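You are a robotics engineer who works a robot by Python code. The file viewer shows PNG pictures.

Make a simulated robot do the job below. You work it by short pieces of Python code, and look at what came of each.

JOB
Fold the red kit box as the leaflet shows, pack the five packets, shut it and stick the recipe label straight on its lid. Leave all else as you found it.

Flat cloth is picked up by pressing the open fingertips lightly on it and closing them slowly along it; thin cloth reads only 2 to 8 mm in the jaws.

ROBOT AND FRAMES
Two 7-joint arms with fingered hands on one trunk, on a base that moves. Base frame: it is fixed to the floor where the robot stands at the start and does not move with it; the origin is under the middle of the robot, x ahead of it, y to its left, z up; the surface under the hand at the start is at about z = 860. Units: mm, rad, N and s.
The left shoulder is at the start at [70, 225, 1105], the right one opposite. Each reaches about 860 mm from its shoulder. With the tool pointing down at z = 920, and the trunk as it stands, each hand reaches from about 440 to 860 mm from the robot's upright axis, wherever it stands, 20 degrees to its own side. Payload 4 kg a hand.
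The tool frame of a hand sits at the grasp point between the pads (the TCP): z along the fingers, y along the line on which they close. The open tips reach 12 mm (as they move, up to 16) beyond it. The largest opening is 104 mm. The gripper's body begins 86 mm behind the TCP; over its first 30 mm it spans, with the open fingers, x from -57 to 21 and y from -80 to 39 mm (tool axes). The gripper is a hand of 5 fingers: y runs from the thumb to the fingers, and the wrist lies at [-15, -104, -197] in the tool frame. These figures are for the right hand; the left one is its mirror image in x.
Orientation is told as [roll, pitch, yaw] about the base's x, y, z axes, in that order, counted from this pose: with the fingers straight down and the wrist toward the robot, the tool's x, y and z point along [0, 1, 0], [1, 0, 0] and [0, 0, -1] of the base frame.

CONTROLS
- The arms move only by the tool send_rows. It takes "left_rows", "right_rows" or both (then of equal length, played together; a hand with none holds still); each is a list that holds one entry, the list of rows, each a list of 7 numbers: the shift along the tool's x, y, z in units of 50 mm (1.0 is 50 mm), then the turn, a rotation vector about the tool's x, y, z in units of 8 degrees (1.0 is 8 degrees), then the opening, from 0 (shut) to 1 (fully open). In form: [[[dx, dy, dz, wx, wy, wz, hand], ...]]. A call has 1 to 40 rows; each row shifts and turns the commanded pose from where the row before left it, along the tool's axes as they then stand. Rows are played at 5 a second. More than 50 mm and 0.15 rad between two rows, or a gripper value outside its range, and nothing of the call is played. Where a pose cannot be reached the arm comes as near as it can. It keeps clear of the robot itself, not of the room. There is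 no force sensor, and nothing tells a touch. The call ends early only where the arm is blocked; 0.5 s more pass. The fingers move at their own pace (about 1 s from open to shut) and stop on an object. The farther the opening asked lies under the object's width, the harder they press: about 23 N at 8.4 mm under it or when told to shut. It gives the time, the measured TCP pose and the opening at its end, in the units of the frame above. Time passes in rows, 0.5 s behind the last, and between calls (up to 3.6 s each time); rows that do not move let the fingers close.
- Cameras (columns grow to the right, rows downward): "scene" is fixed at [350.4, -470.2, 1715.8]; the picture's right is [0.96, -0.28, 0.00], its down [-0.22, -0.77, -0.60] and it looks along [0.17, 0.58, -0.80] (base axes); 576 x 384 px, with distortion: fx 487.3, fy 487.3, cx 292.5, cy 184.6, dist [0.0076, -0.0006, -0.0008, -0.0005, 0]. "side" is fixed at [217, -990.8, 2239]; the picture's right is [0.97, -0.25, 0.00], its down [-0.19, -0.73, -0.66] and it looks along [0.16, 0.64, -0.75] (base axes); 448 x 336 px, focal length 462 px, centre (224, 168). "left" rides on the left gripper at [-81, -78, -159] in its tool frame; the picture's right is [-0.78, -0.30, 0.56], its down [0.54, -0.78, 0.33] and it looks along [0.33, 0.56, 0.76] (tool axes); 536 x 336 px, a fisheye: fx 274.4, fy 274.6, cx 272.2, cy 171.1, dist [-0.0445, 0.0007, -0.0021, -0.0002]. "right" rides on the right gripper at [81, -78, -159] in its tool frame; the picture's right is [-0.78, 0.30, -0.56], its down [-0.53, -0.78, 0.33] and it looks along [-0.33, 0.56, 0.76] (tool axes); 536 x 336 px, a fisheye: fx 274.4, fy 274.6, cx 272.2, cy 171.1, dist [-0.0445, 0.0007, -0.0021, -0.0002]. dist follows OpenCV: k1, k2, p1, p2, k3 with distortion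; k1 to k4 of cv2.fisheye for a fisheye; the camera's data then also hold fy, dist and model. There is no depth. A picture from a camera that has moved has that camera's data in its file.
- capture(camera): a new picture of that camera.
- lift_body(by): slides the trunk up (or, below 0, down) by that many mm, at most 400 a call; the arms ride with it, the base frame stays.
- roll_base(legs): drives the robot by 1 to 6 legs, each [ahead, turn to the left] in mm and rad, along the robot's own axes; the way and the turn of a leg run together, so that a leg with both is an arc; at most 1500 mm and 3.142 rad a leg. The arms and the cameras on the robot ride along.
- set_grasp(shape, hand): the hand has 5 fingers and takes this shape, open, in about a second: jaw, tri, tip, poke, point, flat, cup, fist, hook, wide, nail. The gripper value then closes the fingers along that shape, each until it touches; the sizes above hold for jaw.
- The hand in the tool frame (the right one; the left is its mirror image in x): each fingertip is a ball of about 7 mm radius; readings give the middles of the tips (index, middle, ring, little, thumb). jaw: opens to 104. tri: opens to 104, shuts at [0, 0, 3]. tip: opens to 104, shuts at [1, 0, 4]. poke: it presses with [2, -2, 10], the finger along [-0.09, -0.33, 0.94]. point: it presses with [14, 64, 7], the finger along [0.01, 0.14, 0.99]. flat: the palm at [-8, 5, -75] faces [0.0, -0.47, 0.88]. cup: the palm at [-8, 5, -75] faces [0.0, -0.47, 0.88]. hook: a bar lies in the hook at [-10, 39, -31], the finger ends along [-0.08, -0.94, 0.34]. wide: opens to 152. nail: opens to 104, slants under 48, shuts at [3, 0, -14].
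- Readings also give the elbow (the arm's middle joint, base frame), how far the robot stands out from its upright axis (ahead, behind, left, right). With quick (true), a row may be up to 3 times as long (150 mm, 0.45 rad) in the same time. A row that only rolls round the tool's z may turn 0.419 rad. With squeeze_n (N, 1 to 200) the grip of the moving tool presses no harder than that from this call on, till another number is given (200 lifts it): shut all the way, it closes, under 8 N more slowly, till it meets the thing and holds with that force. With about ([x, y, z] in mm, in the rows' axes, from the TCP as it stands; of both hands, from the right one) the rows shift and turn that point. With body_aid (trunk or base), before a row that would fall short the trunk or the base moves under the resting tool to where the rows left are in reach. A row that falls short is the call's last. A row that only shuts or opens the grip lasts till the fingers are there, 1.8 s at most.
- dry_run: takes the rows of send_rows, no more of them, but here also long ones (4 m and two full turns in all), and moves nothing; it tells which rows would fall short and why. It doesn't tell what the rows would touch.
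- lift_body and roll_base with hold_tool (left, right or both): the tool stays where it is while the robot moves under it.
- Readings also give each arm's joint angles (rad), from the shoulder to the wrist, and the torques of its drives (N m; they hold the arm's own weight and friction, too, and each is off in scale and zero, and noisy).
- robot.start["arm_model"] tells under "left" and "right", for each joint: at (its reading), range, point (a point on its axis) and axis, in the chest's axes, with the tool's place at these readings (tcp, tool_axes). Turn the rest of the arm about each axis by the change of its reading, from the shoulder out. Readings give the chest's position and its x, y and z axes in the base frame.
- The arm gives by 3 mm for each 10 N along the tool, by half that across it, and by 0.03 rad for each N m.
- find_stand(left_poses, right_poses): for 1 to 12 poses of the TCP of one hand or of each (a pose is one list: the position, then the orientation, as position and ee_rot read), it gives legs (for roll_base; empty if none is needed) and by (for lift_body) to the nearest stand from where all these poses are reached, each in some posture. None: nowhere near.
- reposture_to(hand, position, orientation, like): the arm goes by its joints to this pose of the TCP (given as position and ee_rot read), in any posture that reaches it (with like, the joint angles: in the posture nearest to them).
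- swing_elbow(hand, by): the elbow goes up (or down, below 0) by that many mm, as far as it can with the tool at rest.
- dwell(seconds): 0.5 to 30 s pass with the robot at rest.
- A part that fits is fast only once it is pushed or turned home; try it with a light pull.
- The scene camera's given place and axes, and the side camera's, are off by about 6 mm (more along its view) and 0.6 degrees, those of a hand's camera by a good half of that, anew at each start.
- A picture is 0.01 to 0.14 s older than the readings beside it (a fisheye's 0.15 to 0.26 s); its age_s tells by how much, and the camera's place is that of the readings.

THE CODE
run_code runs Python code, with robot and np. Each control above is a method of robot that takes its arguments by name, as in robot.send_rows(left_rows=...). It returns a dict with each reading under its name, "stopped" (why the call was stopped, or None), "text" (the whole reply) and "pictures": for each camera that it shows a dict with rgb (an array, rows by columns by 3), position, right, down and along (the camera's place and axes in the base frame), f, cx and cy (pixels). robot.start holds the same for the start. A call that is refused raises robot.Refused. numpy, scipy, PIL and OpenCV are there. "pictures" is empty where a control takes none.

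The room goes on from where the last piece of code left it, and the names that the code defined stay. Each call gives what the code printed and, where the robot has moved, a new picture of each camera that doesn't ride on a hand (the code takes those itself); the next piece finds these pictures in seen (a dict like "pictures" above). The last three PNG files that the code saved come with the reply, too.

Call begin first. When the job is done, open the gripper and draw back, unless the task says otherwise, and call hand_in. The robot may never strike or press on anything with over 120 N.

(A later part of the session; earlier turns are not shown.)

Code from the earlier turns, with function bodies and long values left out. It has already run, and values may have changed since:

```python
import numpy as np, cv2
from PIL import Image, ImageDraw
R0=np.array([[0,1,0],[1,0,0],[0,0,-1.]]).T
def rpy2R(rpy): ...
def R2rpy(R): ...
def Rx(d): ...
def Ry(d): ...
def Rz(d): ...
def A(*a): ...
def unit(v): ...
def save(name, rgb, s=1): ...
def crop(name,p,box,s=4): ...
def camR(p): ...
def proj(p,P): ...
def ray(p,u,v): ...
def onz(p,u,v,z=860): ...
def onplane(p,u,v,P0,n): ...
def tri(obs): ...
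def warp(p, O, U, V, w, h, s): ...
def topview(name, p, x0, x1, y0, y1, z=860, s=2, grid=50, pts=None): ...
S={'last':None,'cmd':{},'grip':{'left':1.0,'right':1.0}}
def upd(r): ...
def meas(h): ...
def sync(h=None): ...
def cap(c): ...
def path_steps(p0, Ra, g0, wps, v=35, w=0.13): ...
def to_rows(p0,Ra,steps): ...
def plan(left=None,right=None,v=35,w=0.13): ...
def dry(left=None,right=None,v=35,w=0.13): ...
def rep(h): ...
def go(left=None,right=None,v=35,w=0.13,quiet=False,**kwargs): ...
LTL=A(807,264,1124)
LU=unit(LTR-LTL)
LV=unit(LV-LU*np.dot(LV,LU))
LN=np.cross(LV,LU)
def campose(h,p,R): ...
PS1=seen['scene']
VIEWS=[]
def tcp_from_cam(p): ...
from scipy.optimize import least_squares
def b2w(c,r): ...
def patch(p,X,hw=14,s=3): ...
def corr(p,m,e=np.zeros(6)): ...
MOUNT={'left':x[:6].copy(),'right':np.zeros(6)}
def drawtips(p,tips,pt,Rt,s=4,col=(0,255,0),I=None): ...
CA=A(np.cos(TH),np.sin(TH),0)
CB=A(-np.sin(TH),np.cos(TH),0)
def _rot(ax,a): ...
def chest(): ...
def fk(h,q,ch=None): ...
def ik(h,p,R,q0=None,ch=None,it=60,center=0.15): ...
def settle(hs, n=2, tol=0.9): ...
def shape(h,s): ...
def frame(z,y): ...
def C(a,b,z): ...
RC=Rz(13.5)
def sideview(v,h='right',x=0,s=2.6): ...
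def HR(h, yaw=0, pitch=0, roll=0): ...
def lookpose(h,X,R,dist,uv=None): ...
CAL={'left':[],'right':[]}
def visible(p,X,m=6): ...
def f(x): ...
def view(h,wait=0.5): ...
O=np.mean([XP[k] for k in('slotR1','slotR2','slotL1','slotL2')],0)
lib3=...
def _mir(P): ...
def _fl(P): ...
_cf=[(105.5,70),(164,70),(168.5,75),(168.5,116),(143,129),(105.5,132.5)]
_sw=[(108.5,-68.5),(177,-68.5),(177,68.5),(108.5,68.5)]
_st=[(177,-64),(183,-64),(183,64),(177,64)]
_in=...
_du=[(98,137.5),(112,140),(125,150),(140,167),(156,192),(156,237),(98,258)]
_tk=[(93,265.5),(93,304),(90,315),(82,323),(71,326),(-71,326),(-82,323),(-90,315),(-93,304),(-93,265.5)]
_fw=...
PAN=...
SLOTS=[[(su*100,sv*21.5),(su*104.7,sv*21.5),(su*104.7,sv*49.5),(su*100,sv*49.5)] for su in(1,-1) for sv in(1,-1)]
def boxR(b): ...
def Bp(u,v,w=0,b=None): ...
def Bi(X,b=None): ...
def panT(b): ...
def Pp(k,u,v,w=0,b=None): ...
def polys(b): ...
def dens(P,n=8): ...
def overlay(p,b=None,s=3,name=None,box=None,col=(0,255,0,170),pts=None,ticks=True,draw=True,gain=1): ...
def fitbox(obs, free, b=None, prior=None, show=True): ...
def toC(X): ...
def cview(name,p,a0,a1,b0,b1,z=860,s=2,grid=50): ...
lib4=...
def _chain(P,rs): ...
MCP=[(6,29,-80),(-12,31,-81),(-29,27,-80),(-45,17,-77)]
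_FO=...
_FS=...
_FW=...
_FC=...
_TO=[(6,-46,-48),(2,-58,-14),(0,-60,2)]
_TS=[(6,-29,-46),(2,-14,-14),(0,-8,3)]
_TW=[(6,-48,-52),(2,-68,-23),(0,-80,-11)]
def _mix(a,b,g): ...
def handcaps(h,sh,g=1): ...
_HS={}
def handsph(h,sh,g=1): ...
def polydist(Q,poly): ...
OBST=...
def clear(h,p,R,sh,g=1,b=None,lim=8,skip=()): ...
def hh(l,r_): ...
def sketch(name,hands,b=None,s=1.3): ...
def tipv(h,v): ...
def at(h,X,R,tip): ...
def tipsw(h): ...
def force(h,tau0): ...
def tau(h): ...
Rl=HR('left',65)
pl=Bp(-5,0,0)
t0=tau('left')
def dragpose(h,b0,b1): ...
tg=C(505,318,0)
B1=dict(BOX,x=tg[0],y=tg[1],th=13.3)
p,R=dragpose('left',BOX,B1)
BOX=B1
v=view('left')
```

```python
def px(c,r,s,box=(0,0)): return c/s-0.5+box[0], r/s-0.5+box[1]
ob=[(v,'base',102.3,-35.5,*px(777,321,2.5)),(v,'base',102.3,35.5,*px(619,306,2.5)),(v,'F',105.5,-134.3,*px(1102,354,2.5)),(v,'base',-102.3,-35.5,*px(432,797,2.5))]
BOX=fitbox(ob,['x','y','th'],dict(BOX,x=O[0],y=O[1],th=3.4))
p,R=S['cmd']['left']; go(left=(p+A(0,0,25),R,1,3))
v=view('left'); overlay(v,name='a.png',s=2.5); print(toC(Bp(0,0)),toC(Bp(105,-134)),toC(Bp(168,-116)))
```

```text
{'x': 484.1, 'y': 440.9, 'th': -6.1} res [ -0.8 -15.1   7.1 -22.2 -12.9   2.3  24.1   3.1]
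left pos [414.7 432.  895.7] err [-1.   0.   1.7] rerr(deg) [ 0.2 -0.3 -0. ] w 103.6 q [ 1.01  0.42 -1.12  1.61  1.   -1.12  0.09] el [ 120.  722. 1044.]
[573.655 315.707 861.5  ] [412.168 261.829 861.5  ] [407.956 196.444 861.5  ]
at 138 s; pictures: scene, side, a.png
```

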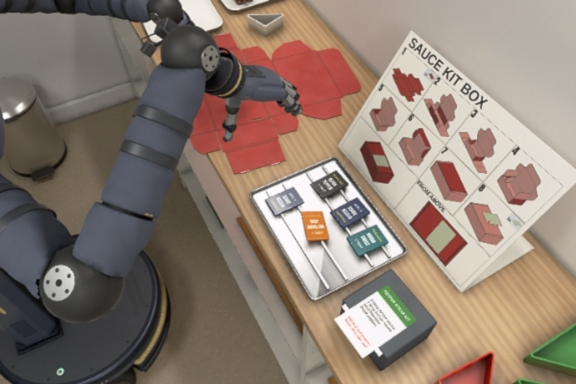

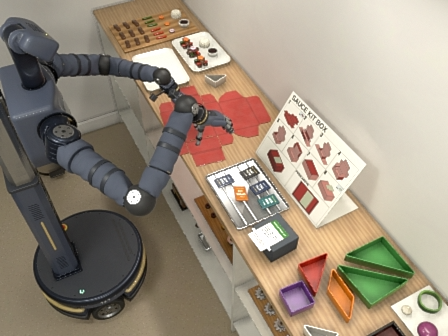

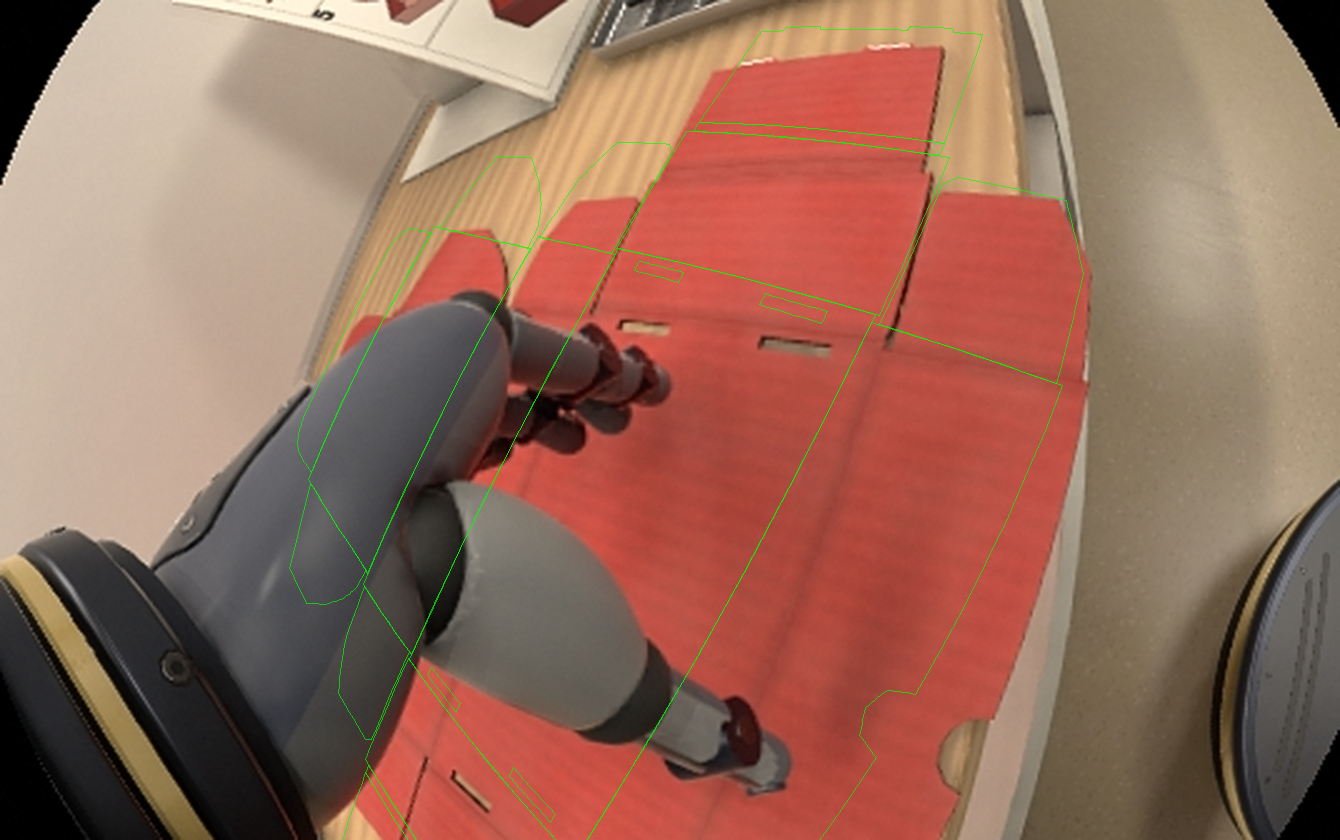

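```python
lib5=r'''
from scipy.ndimage import map_coordinates, gaussian_filter
def _edges():
    E=[]
    for k,(par,h,o,poly) in PAN.items():
        P=np.array(poly,float); hs=[(A(*h),A(*o))] if par else []
        hs+=[(A(*c[1]),A(*c[2])) for c in PAN.values() if c[0]==k]
        for i in range(len(P)):
            a,b=P[i],P[(i+1)%len(P)]; L=np.linalg.norm(b-a)
            hinge=any(abs((a-hp)@ho)<0.1 and abs((b-hp)@ho)<0.1 for hp,ho in hs)
            if L<7: continue
            n=max(1,int(L/7))
            for t in (np.arange(n)+0.5)/n: E.append((k,a+(b-a)*t,(b-a)/L,hinge))
    for sl in SLOTS:
        P=np.array(sl,float); c=P.mean(0)
        for dv in (-8,0,8):
            for du in(-2.35,2.35): E.append(('base',c+A(du,dv),A(0,1),False))
        for dv in (-14,14): E.append(('base',c+A(0,dv),A(1,0),False))
    return E
EDG=_edges(); EK=np.array([e[0] for e in EDG]); EP=np.array([[*e[1],0] for e in EDG]); ED=np.array([[*e[2],0] for e in EDG]); EH=np.array([e[3] for e in EDG])
def edgepts(b):
    T=panT(b); X=np.zeros_like(EP); D=np.zeros_like(EP)
    for k,(t,R) in T.items(): m=EK==k; X[m]=t+EP[m]@R.T; D[m]=ED[m]@R.T
    return X,D,T
def handsnow():
    out=[]
    for h in('left','right'):
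        p,R=meas(h); sh=S['last'][h+'_shape']; out.append((h,p,R,sh,S['grip'][h]))
    return out
def vis_mask(p,X,T):
    o=np.asarray(p['position']); ok=np.ones(len(X),bool); d=X-o; L=np.linalg.norm(d,axis=1); dn=d/L[:,None]
    for k,(t,R) in T.items():
        n=R[:,2]; tt=((t-o)@n)/(dn@n+1e-9); m=(tt>0)&(tt<L-4)&(EK!=k)
        if m.any():
            Q=(o+dn[m]*tt[m,None]-t)@R; ok[np.where(m)[0][polydist(Q,PAN[k][3])<1.5]]=False
    for h,pt,Rt,sh,g in p.get('hands',[]):
        P,r,N=handsph(h,sh,g); keep=np.ones(len(P),bool) if h!=p['hand'] else ~np.isin(N,['cam','wrist'])
        Y=pt+P[keep]@Rt.T-o; rr=r[keep]+4; pr=dn@Y.T; dist=np.sqrt(np.maximum((Y*Y).sum(1)[None]-pr**2,0))
        ok&=~((dist<rr[None])&(pr>0)&(pr<L[:,None]+5)).any(1)
    uv=proj(p,X); H,W=p['rgb'].shape[:2]
    ok&=(uv[:,0]>4)&(uv[:,0]<W-5)&(uv[:,1]>4)&(uv[:,1]<H-5)&((d@p['along'])>0)
    if p.get('model')=='fisheye': ok&=np.hypot(uv[:,0]-272,uv[:,1]-171)<268
    return ok
def autofit(ps,free,b=None,ranges=(8,5,3,2),show=True,prior=None,only=None):
    if isinstance(ps,dict): ps=[ps]
    b=dict(BOX if b is None else b); x0=A(*[b.get(k,0) for k in free]); x=x0.copy()
    ims=[gaussian_filter(np.sqrt(p['rgb'].astype(float)+10),(0.6,0.6,0)) for p in ps]
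    sg=A(*[(prior or {}).get(k,30) for k in free])
    for rg in ranges:
        X,D,T=edgepts(b); M=[]
        # hinge edges count only where the fold is sharp
        hs=np.zeros(len(X),bool)
        for k,(par,h,o,_) in PAN.items():
            if par and abs(b.get(k,0))>35:
                hs|=EH&(EK==k)&(np.abs((EP[:,:2]-A(*h))@A(*o))<0.1)
        for p,im in zip(ps,ims):
            ok=vis_mask(p,X,T)&(~EH|hs)
            if only is not None: ok&=np.isin(EK,only)
            idx=np.where(ok)[0]
            if len(idx)==0: M.append((idx,None,None,None)); continue
            uv=proj(p,X[idx]); t=proj(p,X[idx]+D[idx])-uv; t/=np.linalg.norm(t,axis=1)[:,None]+1e-9; n=np.stack([-t[:,1],t[:,0]],1)
            ss=np.arange(-rg-1,rg+1.01,0.25); prof=0
            for dt in(-1.2,0,1.2):
                Q=uv[:,None]+n[:,None]*ss[None,:,None]+t[:,None]*dt
                prof=prof+np.stack([map_coordinates(im[...,c],[Q[...,1],Q[...,0]],order=1,mode='nearest') for c in range(3)],-1)/3
            g=np.linalg.norm(prof[:,8:]-prof[:,:-8],axis=2); s2=ss[4:-4]
            j=np.argmax(np.minimum(g,2.5+0.1*g)*np.exp(-0.5*(s2/(rg*1.0))**2)[None],1); gm=g[np.arange(len(j)),j]
            good=(gm>0.45)&(j>0)&(j<len(s2)-1)
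            M.append((idx[good],(uv+n*s2[j][:,None])[good],n[good],np.minimum(1,gm[good]/1.5)))
        def f(x):
            bb=dict(b); bb.update(zip(free,x)); X=edgepts(bb)[0]
            return np.concatenate([((proj(p,X[i])-q)*n).sum(1)*w for p,(i,q,n,w) in zip(ps,M) if len(i)]+[(x-x0)/sg])
        s=least_squares(f,x,loss='cauchy',f_scale=max(0.7,rg/4),diff_step=None); x=s.x; b.update(zip(free,[float(a) for a in x]))
    if show:
        cnt={k:int(sum((EK[m[0]]==k).sum() for m in M)) for k in free if k in PAN}
        print('fit',{k:round(b[k],1) for k in free},'n',cnt,'med',round(float(np.median(np.abs(s.fun[:-len(x)]))),2),'C',toC(Bp(0,0,0,b)).round(1))
    return b
def view(h,wait=0.5):
    if wait: upd(robot.dwell(seconds=wait))
    p=dict(cap(h)); p['hand']=h
    if h in('left','right'):
        p['tcp'],p['R']=meas(h); p['tips']=S['last'][h+'_fingertips']
    p['t']=S['last']['t']; p['hands']=handsnow(); p=corr(p,MOUNT[h]); VIEWS.append(p); return p
def both(wait=0.5): return view('left',wait),view('right',0)
def px(c,r,s,box=(0,0)): return c/s-0.5+box[0], r/s-0.5+box[1]
'''
open('lib5.py','w').write(lib5); exec(lib5)
v=view('left')
BOX=autofit(v,['x','y','th'],dict(BOX,x=O[0],y=O[1],th=3.4))
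overlay(v,name='a.png',s=2.5); print(toC(Bp(105,-134)),toC(Bp(168,-116)))
```

```text
fit {'x': 459.4, 'y': 461.0, 'th': 3.3} n {} med 0.27 C [554.3 341.  861.5]
[403.765 261.475 861.5  ] [410.288 196.28  861.5  ]
at 139 s; pictures: scene, side, a.png
```

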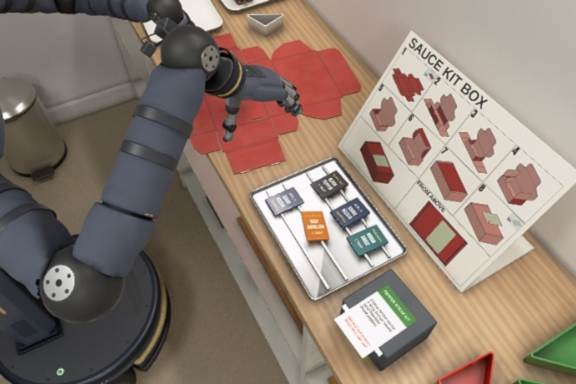

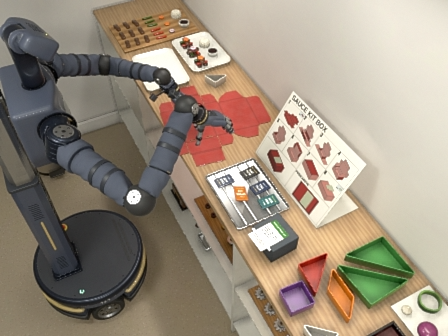

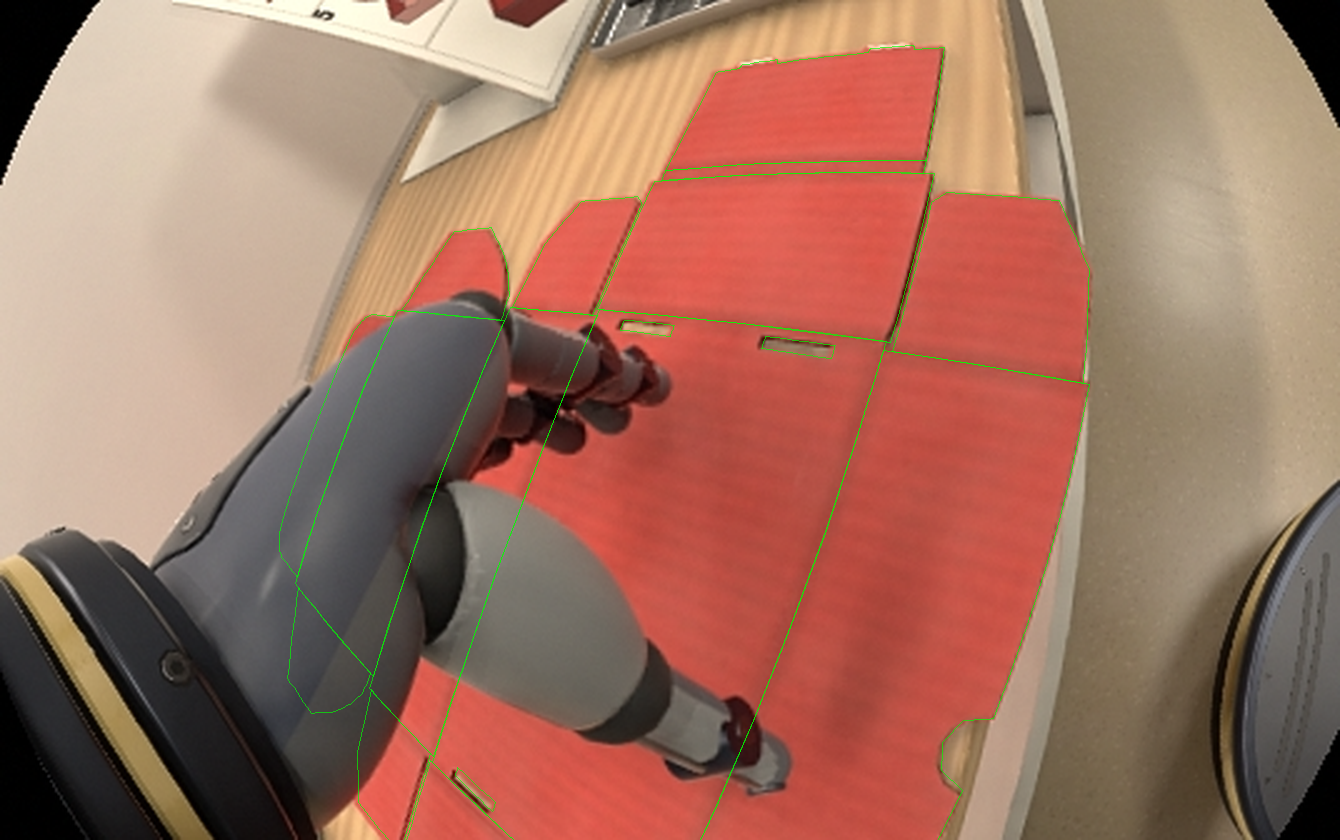

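```python
PT=(14,65,-1)  # point shape, ball centre
def HP(h,yaw,dip,roll=0):
    # point shape: index dips by dip degrees under the horizontal; roll about the finger
    s=1 if h=='right' else -1
    return RC@Rz(s*yaw)@Ry(dip)@Rx(s*roll)@Ry(-90+26)@R0
def check(h,wps,sh,bs=None,other=None,lim=6,q0=None,skip=()):
    q=q0
    for i,w in enumerate(wps):
        p,R=w[:2]; g=w[2] if w[2] is not None else S['grip'][h]
        q,ep,er,mg,pts=ik(h,p,R,q,it=30)
        b=None if bs is None else bs[i]
        o='' if other is None else hh(*(((p,R,sh,g),other) if h=='left' else (other,(p,R,sh,g))))
        print(i,toC(p).round(),'ik',round(ep,1),round(mg,2),'elz',round(pts[3][2]),clear(h,p,R,sh,g,b,lim,skip),o)
    return q
Rl=HR('left',75); pl=Bp(-25,12,0); pl[2]=869.5
wps=[];bs=[]
for phi,r,dip in [(-14,59,8),(0,59,8),(14,58,8),(25,54,10),(40,50,15),(55,48,22),(70,47,28),(85,47,32),(100,47,35)]:
    b=dict(BOX,F=phi); X=Pp('F',93,-67-r,-8.5,b); R=HP('right',30,dip)
    wps.append((at('right',X,R,PT),R,1)); bs.append(dict(BOX,F=max(0,phi))); print(toC(X).round(1))
q=check('right',wps,'point',bs,(pl,Rl,'jaw',1)); print(q)
sketch('a.png',[('left',pl,Rl,'jaw',1),('right',*wps[0][:2],'point',1)],bs[0])
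sketch('b.png',[('left',pl,Rl,'jaw',1),('right',*wps[-1][:2],'point',1)],bs[-1])
```

```text
[417.5 271.2 839. ]
[413.8 271.9 853. ]
[414.4 271.7 867.3]
[420.1 270.7 876.6]
[428.8 269.2 887.1]
[437.9 267.5 895.9]
[448.2 265.7 902.8]
[459.5 263.6 907.6]
[471.6 261.4 909.3]
0 [394. 241. 785.] ik 0.0 0.47 elz 881 {'counter': (-0.5, 'i2')} (154.2, 'i2', 'i2')
1 [390. 242. 799.] ik 0.0 0.56 elz 885 {'F': (-5.5, 'i1'), 'FR': (-3.6, 'i1'), 'counter': (3.2, 'i2')} (155.7, 'i1', 'i2')
2 [391. 242. 813.] ik 0.0 0.63 elz 888 {'F': (-3.3, 'i1'), 'FR': (-1.9, 'i1'), 'counter': (5.0, 'i2')} (153.5, 'i1', 'i2')
3 [395. 240. 823.] ik 0.0 0.6 elz 894 {'F': (-1.8, 'i1'), 'FR': (-1.3, 'i1')} (147.8, 'i1', 'i2')
4 [399. 236. 837.] ik 0.0 0.51 elz 919 {'F': (-0.2, 'i1'), 'FR': (0.6, 'i1')} (139.8, 'i0', 'i2')
5 [404. 232. 852.] ik 0.0 0.41 elz 966 {'F': (0.7, 'i2'), 'FR': (2.1, 'i1')} (131.1, 'i0', 'i2')
6 [410. 228. 864.] ik 0.0 0.35 elz 996 {'F': (0.7, 'i2'), 'FR': (3.9, 'i1')} (122.1, 'i0', 'i2')
7 [419. 224. 872.] ik 0.0 0.34 elz 1012 {'F': (0.7, 'i2'), 'FR': (6.0, 'i1')} (112.6, 'i0', 'i2')
8 [430. 221. 877.] ik 0.0 0.35 elz 1021 {'F': (0.7, 'i2')} (102.7, 'i0', 'i2')
[ 0.52   0.94  -1.073  2.158  0.011 -0.634  0.991]
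at 139 s; pictures: a.png, b.png
```

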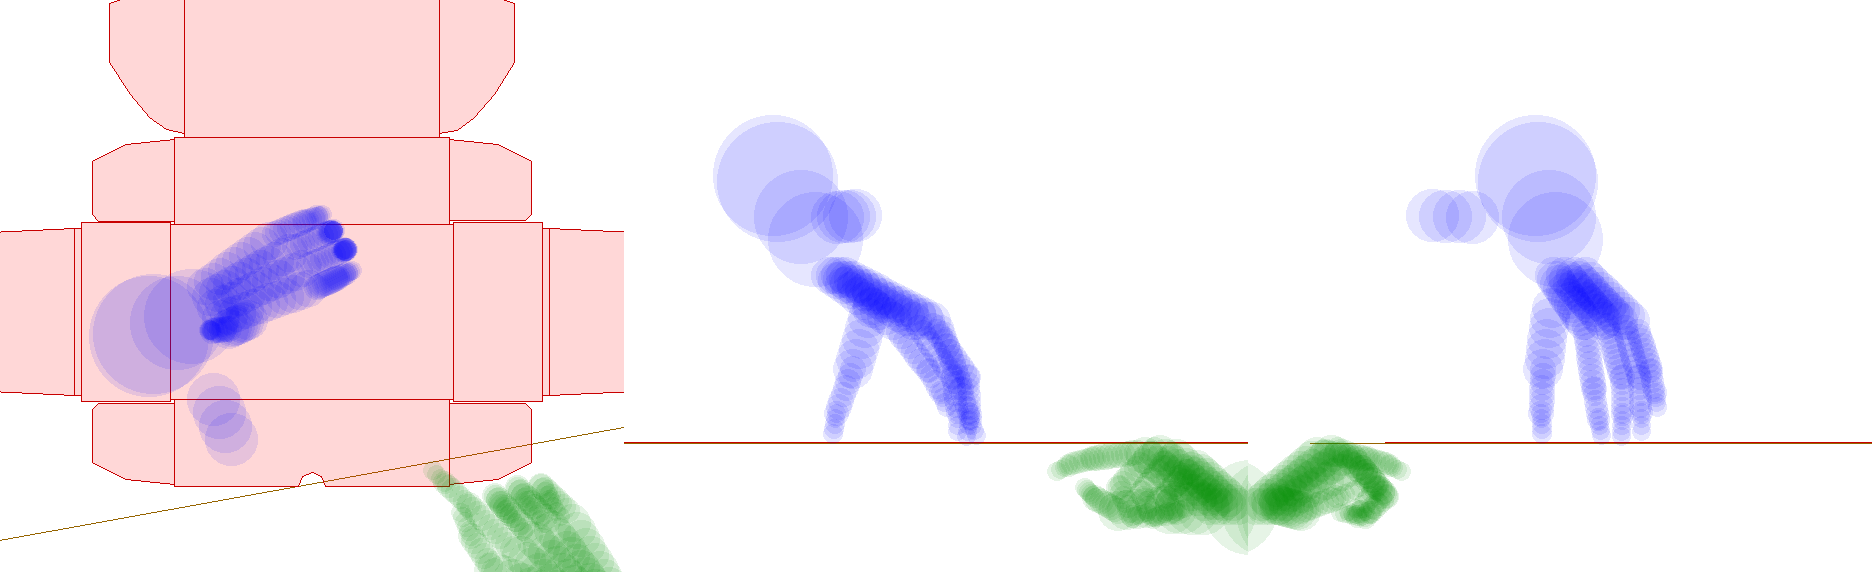

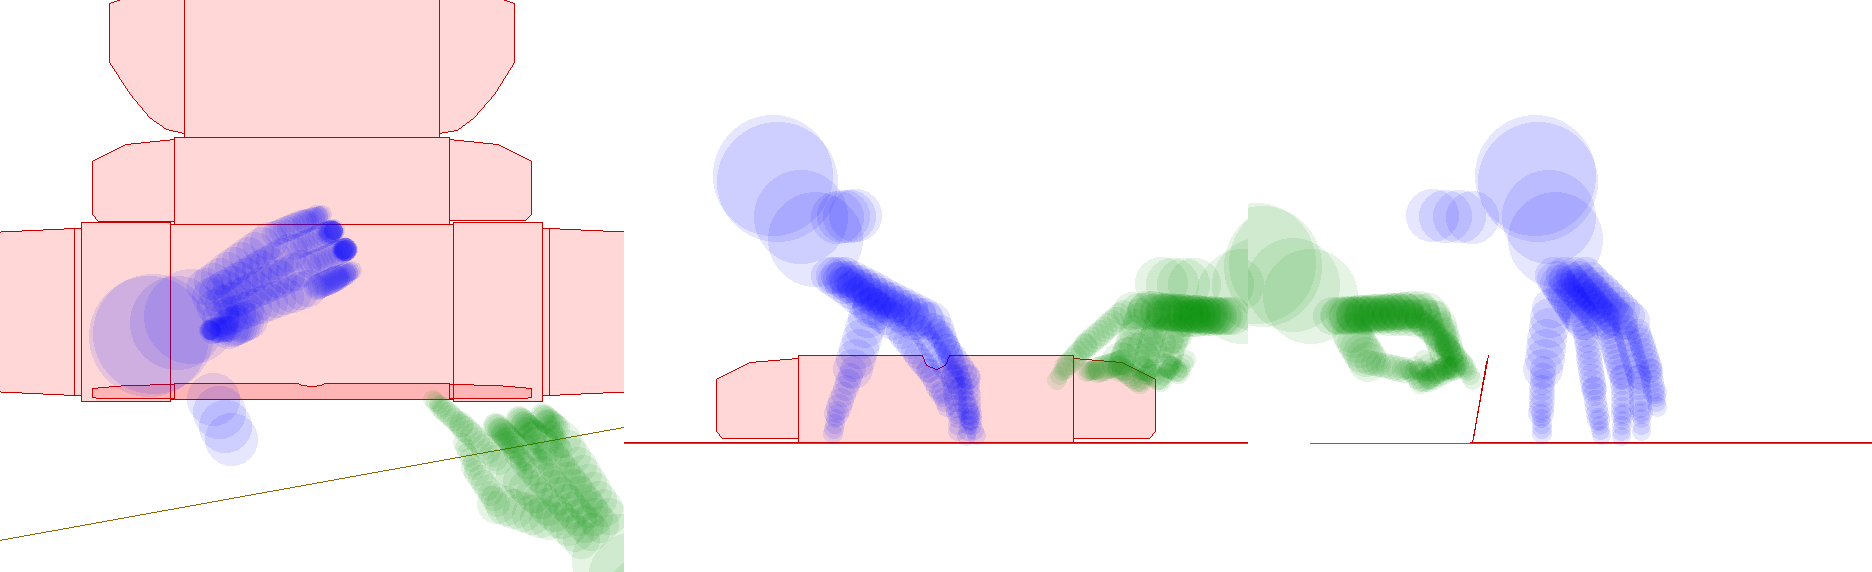

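```python
def hold(h,p,R,g=1,depth=4,above=25):
    # p: TCP at first touch
    go(**{h:(p+A(0,0,above),R,g)},quiet=True); go(**{h:(p+A(0,0,7),R,g,3)},quiet=True); settle(h); t0=tau(h)
    go(**{h:(p-A(0,0,depth),R,g,3)}); print('force',force(h,t0).round(1))
shape('right','point')
pl[2]=873.5; hold('left',pl,Rl)
R=HP('right',15,5)
X0=C(411,271.5,832)
pre=[(at('right',C(340,150,1000),HP('right',15,35),PT),HP('right',15,35),1),(at('right',C(365,255,880),HP('right',15,15),PT),HP('right',15,15),1),(at('right',C(385,265,832),R,PT),R,1)]
check('right',pre,'point'); dry(right=pre)
```

```text
left pos [469.2 486.7 873.6] err [-0.7  0.1  4.1] rerr(deg) [-0.2 -0.4  0.1] w 103.8 q [ 1.08  0.34 -1.05  1.12  1.41 -1.13 -0.71] el [ 144.  703. 1055.]
force [ 2.9 -0.2  2.7]
0 [289. 122. 968.] ik 60.9 0.02 elz 1191 {} 
1 [328. 231. 830.] ik 0.0 0.37 elz 971 {} 
2 [357. 243. 776.] ik 0.0 0.75 elz 934 {} 
DRY: right hand would fall short: row 5, 6, 7, 8, 9, 10, 11, 12, 13, 14 (row 5: joint 4 at its end (1 is at the shoulder); short by 15.0 mm and 0.035 rad; another posture of the arm reaches the last pose; with body_aid the robot looks for a place from which the rows are in reach)
right fingertips at the last pose, as now bent (base frame): [[309.0, 346.0, 831.0], [247.0, 285.0, 801.0], [248.0, 268.0, 802.0], [251.0, 256.0, 804.0], [273.0, 330.0, 818.0]]
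at 143 s; pictures: scene, side
```

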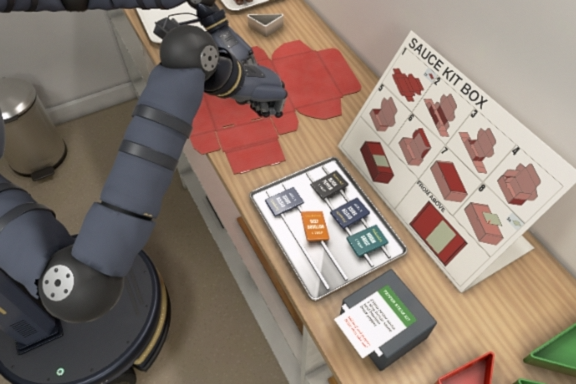

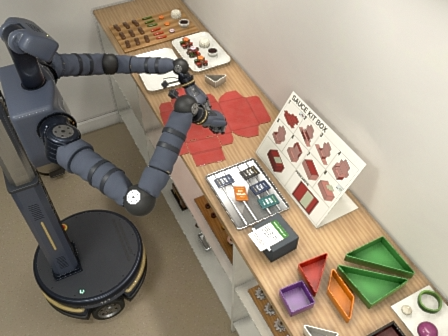

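```python
def WP(h,X,yaw,dip,roll=0,n=None):
    R=HP(h,yaw,dip,roll); w=(at(h,X,R,PT),R,1)
    return w if n is None else w+(n,)
pre=[WP('right',C(470,180,985),18,50),WP('right',C(410,235,915),15,30),WP('right',C(378,258,880),15,15),WP('right',C(385,265,832),15,5)]
check('right',pre,'point'); r=dry(right=pre)
if 'every row' in r['text']:
    go(right=pre); settle('right')
    L,Rr=both(); print(toC(tipsw('right')).round(1))
    overlay(L,name='a.png',s=2.5); overlay(Rr,name='b.png',s=2.5,gain=1.3)
```

```text
0 [415. 147. 968.] ik 0.0 0.16 elz 1102 {} 
1 [362. 208. 878.] ik 0.0 0.14 elz 999 {} 
2 [341. 234. 830.] ik 0.0 0.39 elz 953 {} 
3 [357. 243. 776.] ik 0.0 0.75 elz 927 {} 
DRY: every row is in reach
right fingertips at the last pose, as now bent (base frame): [[309.0, 346.0, 831.0], [247.0, 285.0, 801.0], [248.0, 269.0, 801.0], [251.0, 256.0, 803.0], [273.0, 330.0, 818.0]]
right pos [287.3 319.6 776.1] err [-3.2 -0.1  0.3] rerr(deg) [0.3 0.1 0.5] w 95.9 q [ 0.08  0.68 -1.24  1.77 -1.7  -1.    2.16] el [ 44. -70. 932.]
[[385.6 262.8 827.3]
 [310.7 218.7 796.8]
 [307.9 201.8 797.5]
 [307.4 189.2 800.1]
 [346.7 255.7 814.3]]
at 149 s; pictures: scene, side, a.png, b.png
```

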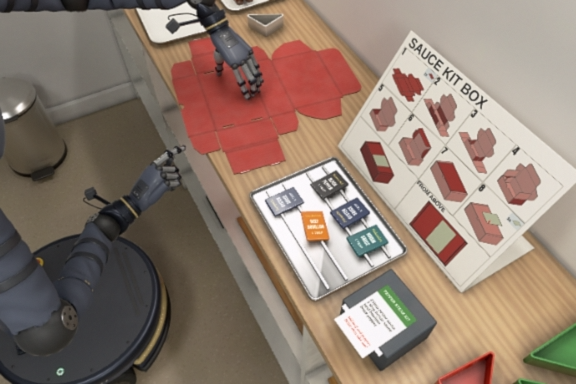

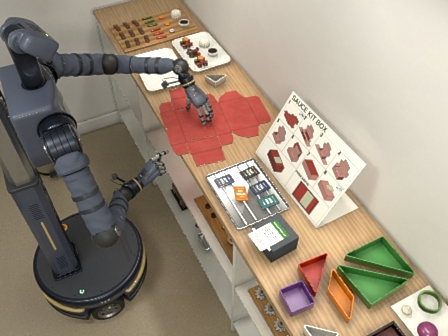

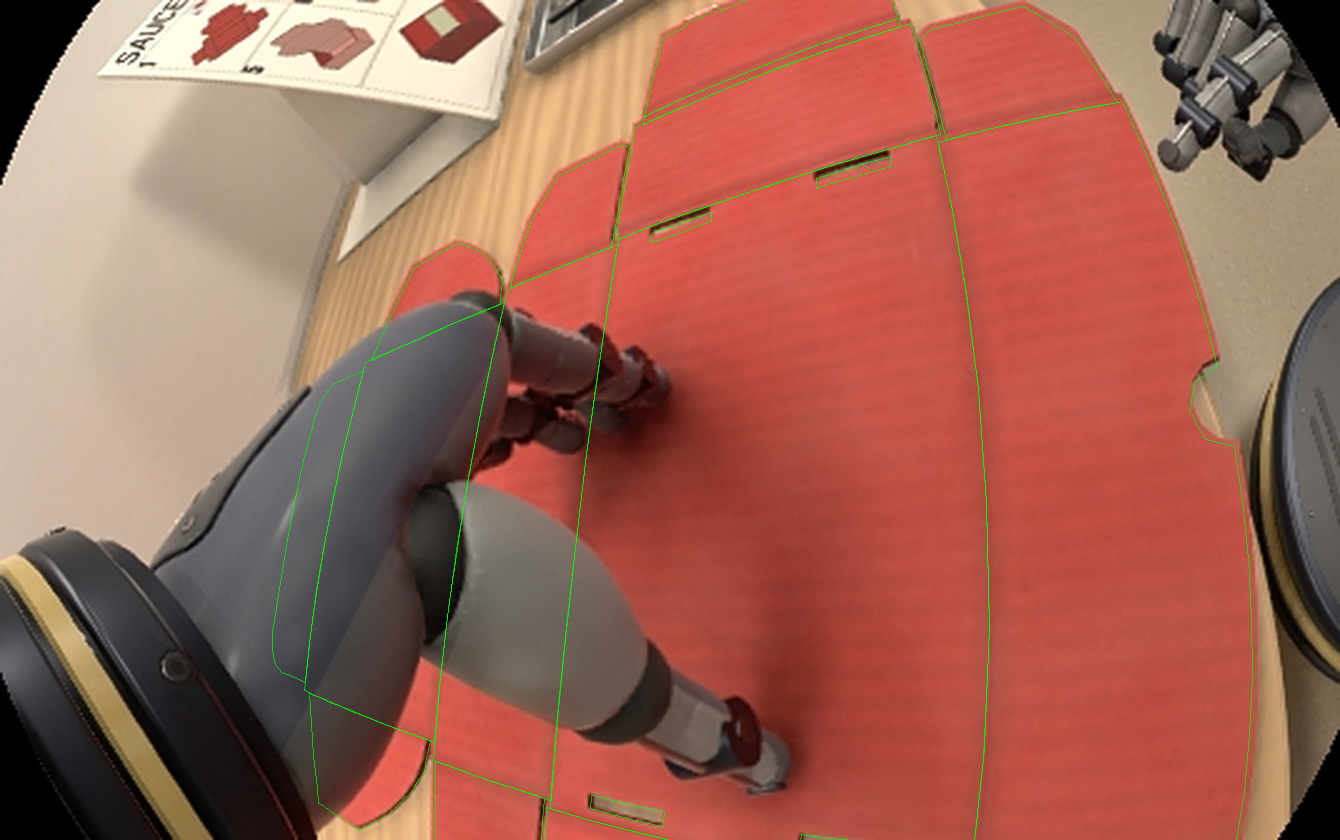

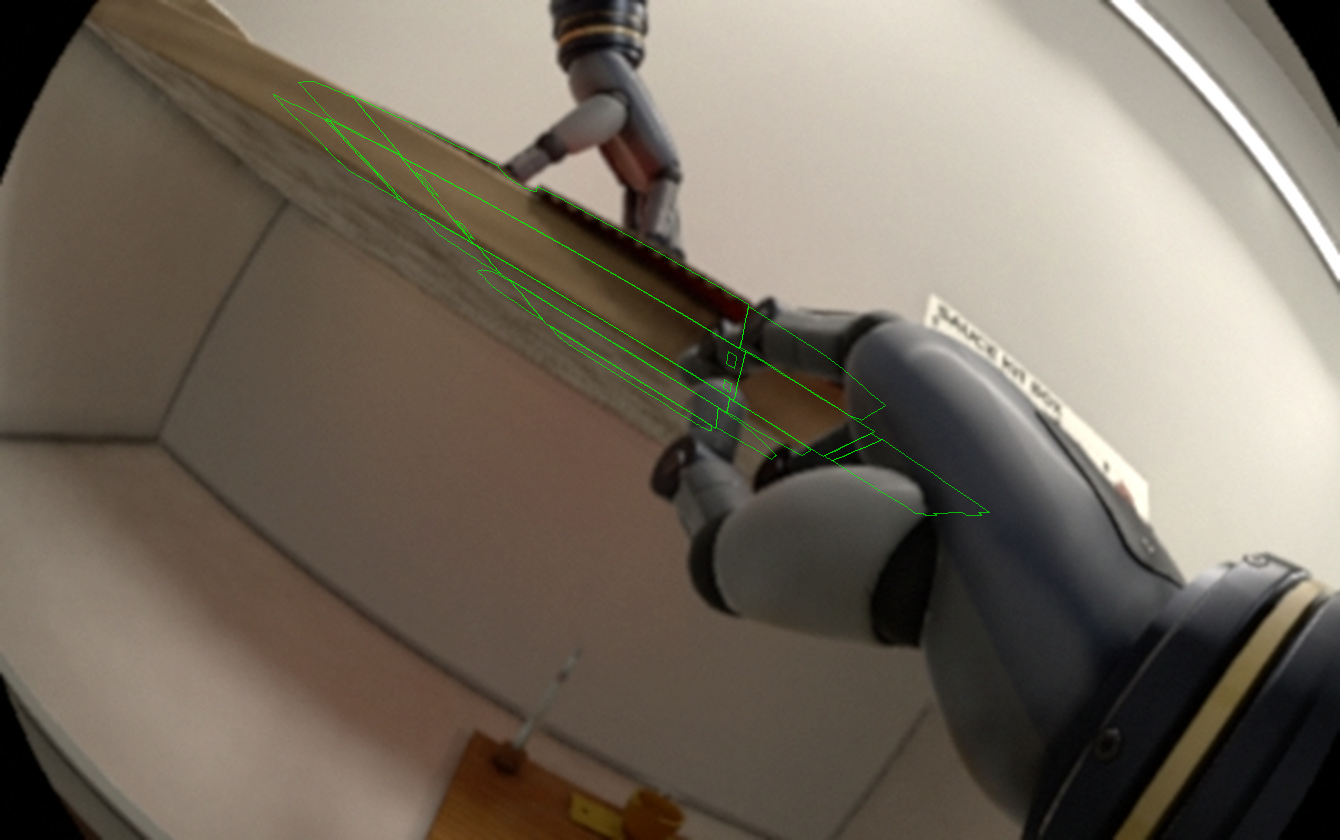

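```python
print(S['last']['right_fingertips']); PT=tuple(S['last']['right_fingertips'][0])
def WF(phi,r,dip,u=93,n=2,yaw=15): return WP('right',Pp('F',u,-67-r,-8.5,dict(BOX,F=phi)),yaw,dip,0,n)
wps=[WP('right',C(411,271,834),15,0,0,3),WP('right',C(412,271.5,853),15,0,0,3),WF(14,58,3),WF(25,54,8,90),WF(40,50,15,85),WF(60,48,22,78)]
go(right=wps)
L,Rr=both(); print(toC(tipsw('right'))[0].round(1))
BOX=autofit([L],['x','y','th','F'],dict(BOX,F=60),ranges=(12,8,5,3,2))
overlay(L,name='a.png',s=2.5); overlay(Rr,name='b.png',s=2.5,gain=1.3)
```

```text
[[13.1, 61.8, 0.0], [-9.8, -7.4, -56.3], [-25.3, -10.4, -62.9], [-37.3, -10.0, -67.5], [16.5, 30.4, -27.1]]
right pos [332.2 342.1 857.2] err [ 0.7 -2.  -0.3] rerr(deg) [0.6 0.  0.3] w 95.9 q [ 0.26  0.73 -1.13  2.15 -0.8  -0.9   1.43] el [ 88. -75. 948.]
[443.6 279.5 897.3]
fit {'x': 466.7, 'y': 454.9, 'th': 4.9, 'F': 54.2} n {'F': 30} med 0.2 C [560.  333.4 861.5]
at 153 s; pictures: scene, side, a.png, b.png
```

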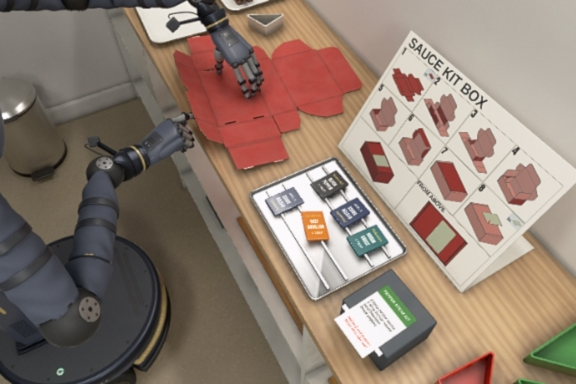

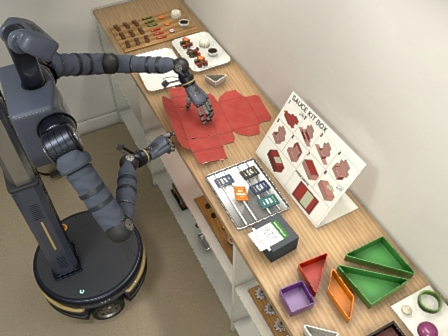

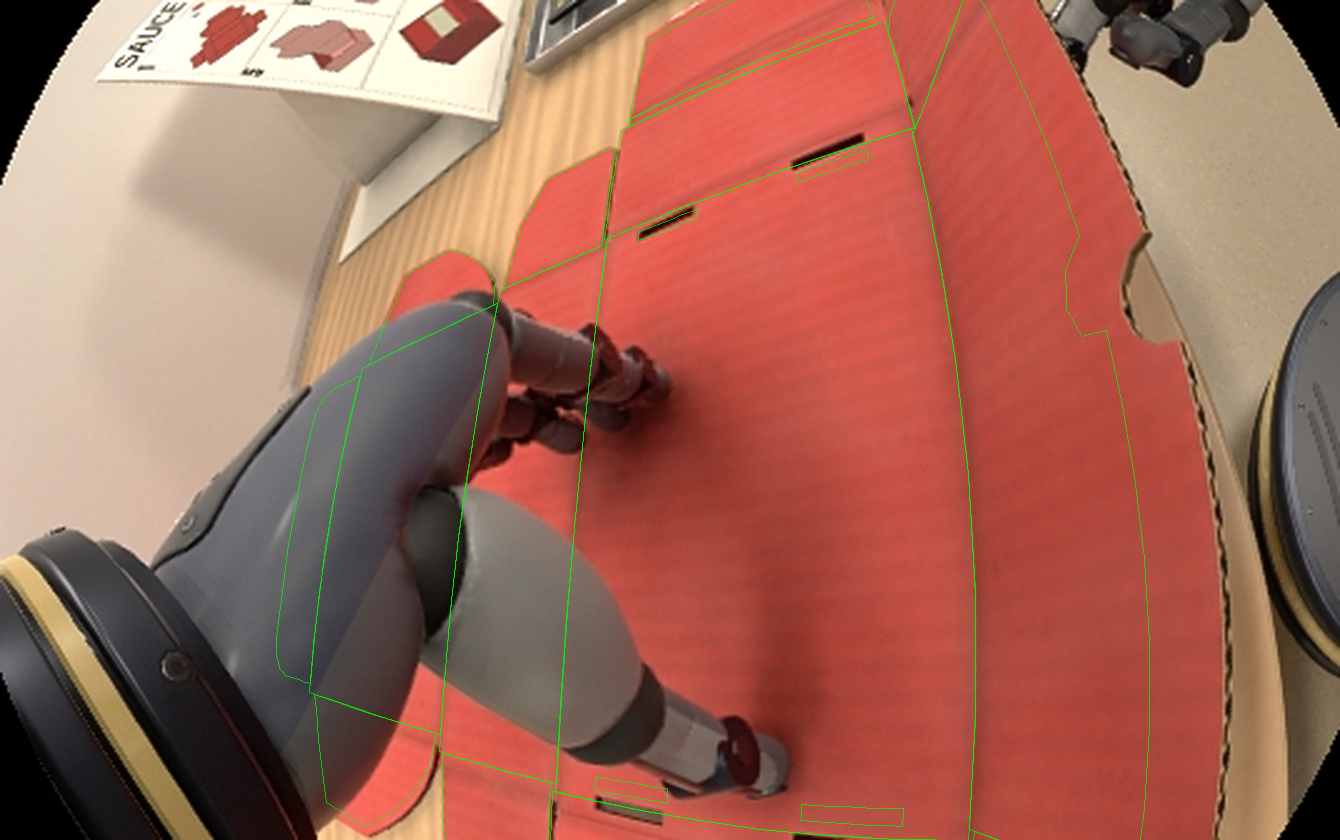

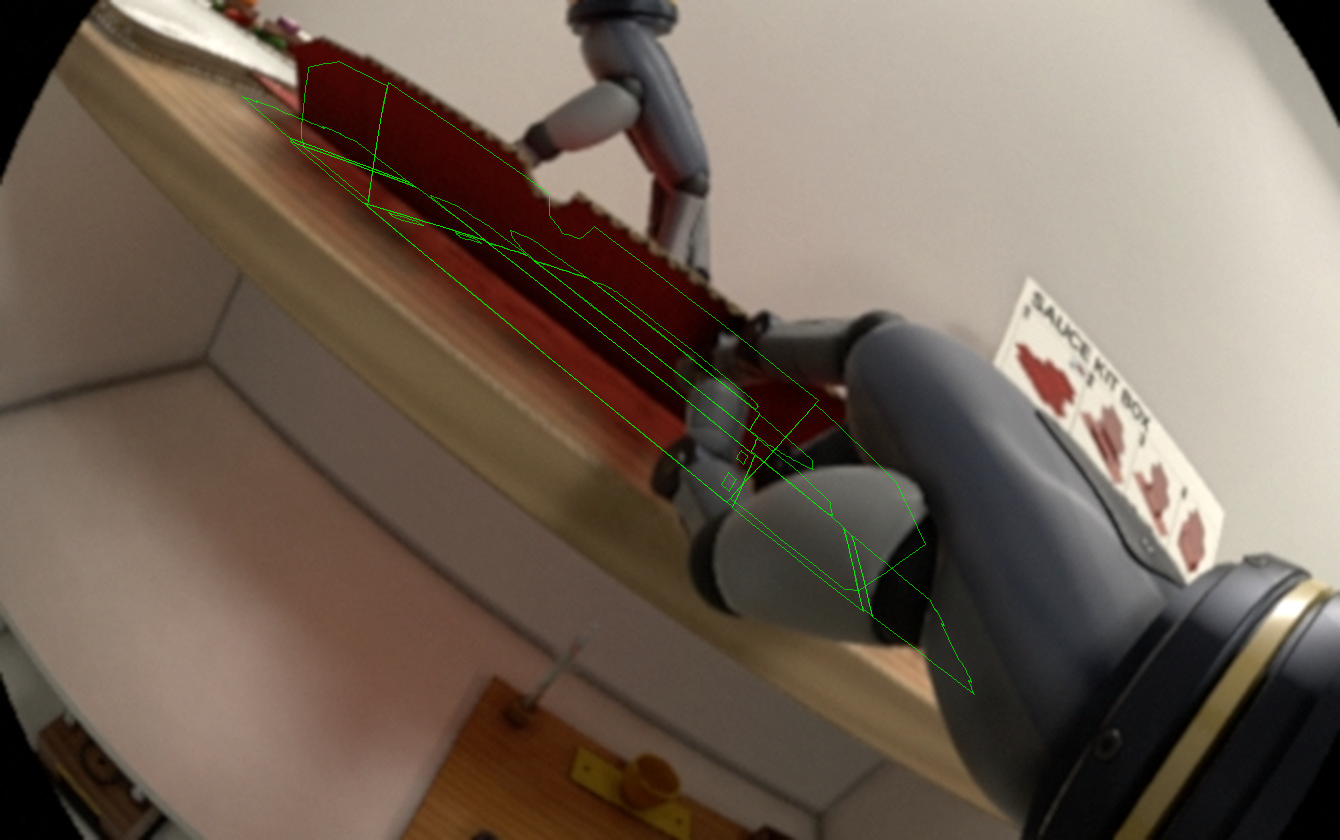

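```python
ob=[(L,'base',102.3,-35.5,*px(828,151,2.5)),(L,'base',102.3,35.5,*px(666,223,2.5)),(L,'base',-102.3,35.5,*px(630,811,2.5)),(L,'F',10.5,-134.3,*px(1148,233,2.5)),(L,'F',-10.5,-134.3,*px(1182,342,2.5)),
(Rr,'F',10.5,-134.3,*px(578,196,2.5)),(L,'DR',156,237,*px(405,276,2.5)),(L,'BR',168.5,116,*px(548,178,2.5))]
b=fitbox(ob,['x','y','z','th','rx','F','B'],dict(BOX,F=40,rx=-5))
b=autofit([L,Rr],['x','y','z','th','rx','ry','F','B'],b,ranges=(5,3,2))
overlay(L,b,name='a.png',s=2.5); print(S['last']['left_fingertips'],tipsw('left')[:,2],meas('left')[0],force('left',t0)); print(Bi(tipsw('left'),b))
```

```text
{'x': 462.4, 'y': 460.5, 'z': 870.3, 'th': 4.7, 'rx': -4.5, 'F': 38.5, 'B': 4.6} res [ 0.9  1.4  0.1  0.8 -1.7 -0.2  0.4  0.3 -0.2 -2.6 -0.1 -0.1  0.1 -0.4 -0.2  0.6]
fit {'x': 463.1, 'y': 460.5, 'z': 870.1, 'th': 4.6, 'rx': -4.9, 'ry': -0.4, 'F': 37.4, 'B': 4.9} n {'F': 104, 'B': 0} med 0.27 C [557.8 339.7 870.1]
[[-6.7, 58.7, 2.6], [11.4, 58.4, 3.5], [28.4, 60.2, -0.2], [43.1, 57.0, -19.6], [-0.3, -60.4, 0.2]] [876.581 875.844 879.695 899.23  879.158] [472.2 486.1 879.3] [4.448 0.971 9.762]
[[ 31.586  28.335   8.671]
 [ 23.932  44.748   9.386]
 [ 18.699  60.59   14.639]
 [ 10.026  70.855  35.184]
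 [-79.764 -14.475   8.45 ]]
at 153 s; pictures: a.png
```

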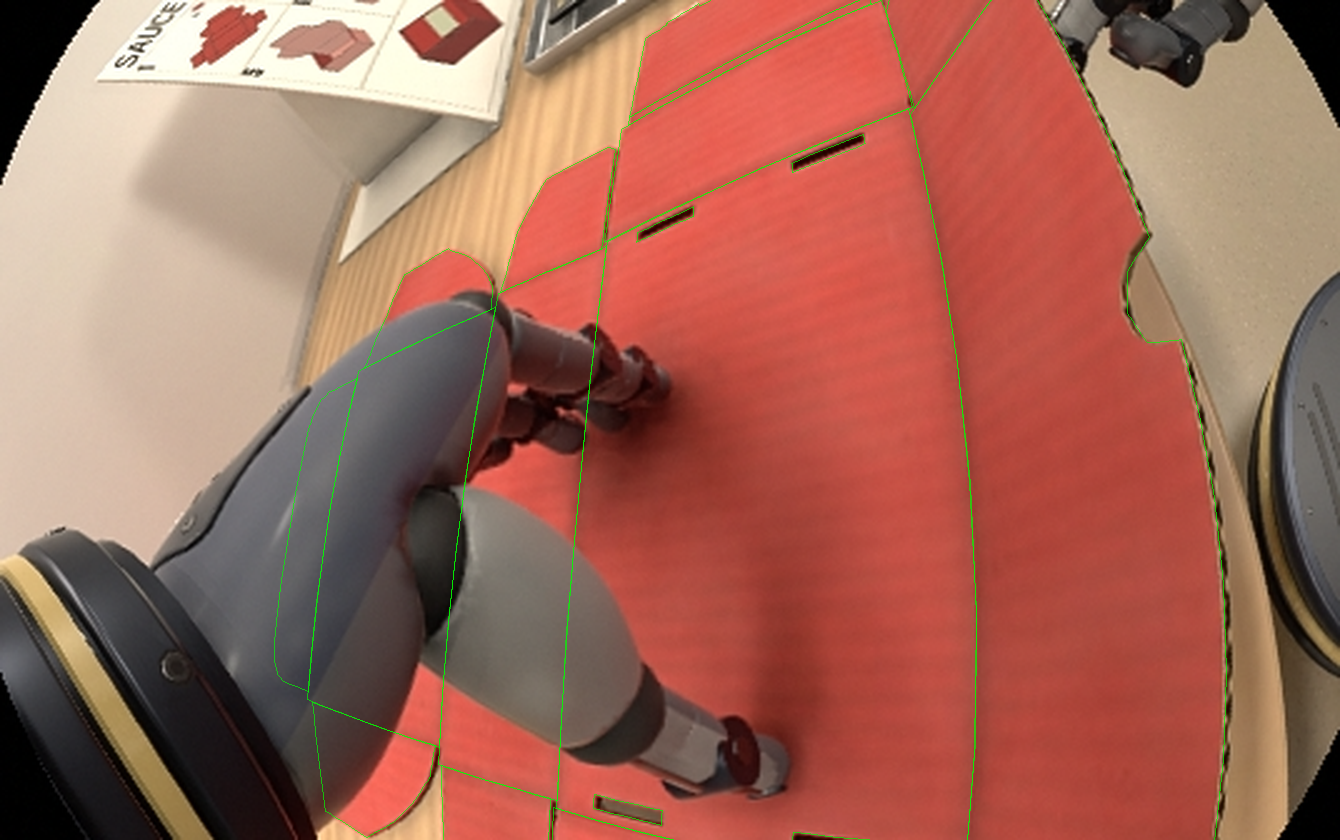

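```python
BOX=dict(x=463,y=460.5,z=861.5,th=4.6,F=55)
p,R=S['cmd']['left']; go(left=(A(p[0],p[1],862),R,1,3))
tr=tau('right')
go(right=[WF(62,50,22,76),WF(76,50,28,70),WF(92,50,33,62)])
L,Rr=both(); print(toC(tipsw('right'))[0].round(1))
b=autofit([L,Rr],['x','y','z','th','rx','F'],dict(BOX,F=85),ranges=(14,10,8,5,3,2))
overlay(L,b,name='a.png',s=2.5); overlay(Rr,b,name='b.png',s=2.5,gain=1.3)
```

```text
left pos [474.3 487.  874.6] err [ 4.4  0.4 12.6] rerr(deg) [-0.2 -0.7  0.3] w 94.7 q [ 1.08  0.33 -1.04  1.1   1.41 -1.13 -0.72] el [ 144.  698. 1058.]
right pos [353.7 354.7 881. ] err [-0.5 -1.3  1.1] rerr(deg) [ 0.4 -0.2  0.4] w 0.0 q [ 0.47  0.69 -1.12  2.19 -0.3  -1.05  1.16] el [143. -54. 965.]
[475.4 292.3 918.4]
fit {'x': 464.9, 'y': 456.2, 'z': 863.3, 'th': 6.9, 'rx': 0.1, 'F': 81.2} n {'F': 89} med 0.38 C [558.5 335.1 863.3]
at 158 s; pictures: scene, side, a.png, b.png
```

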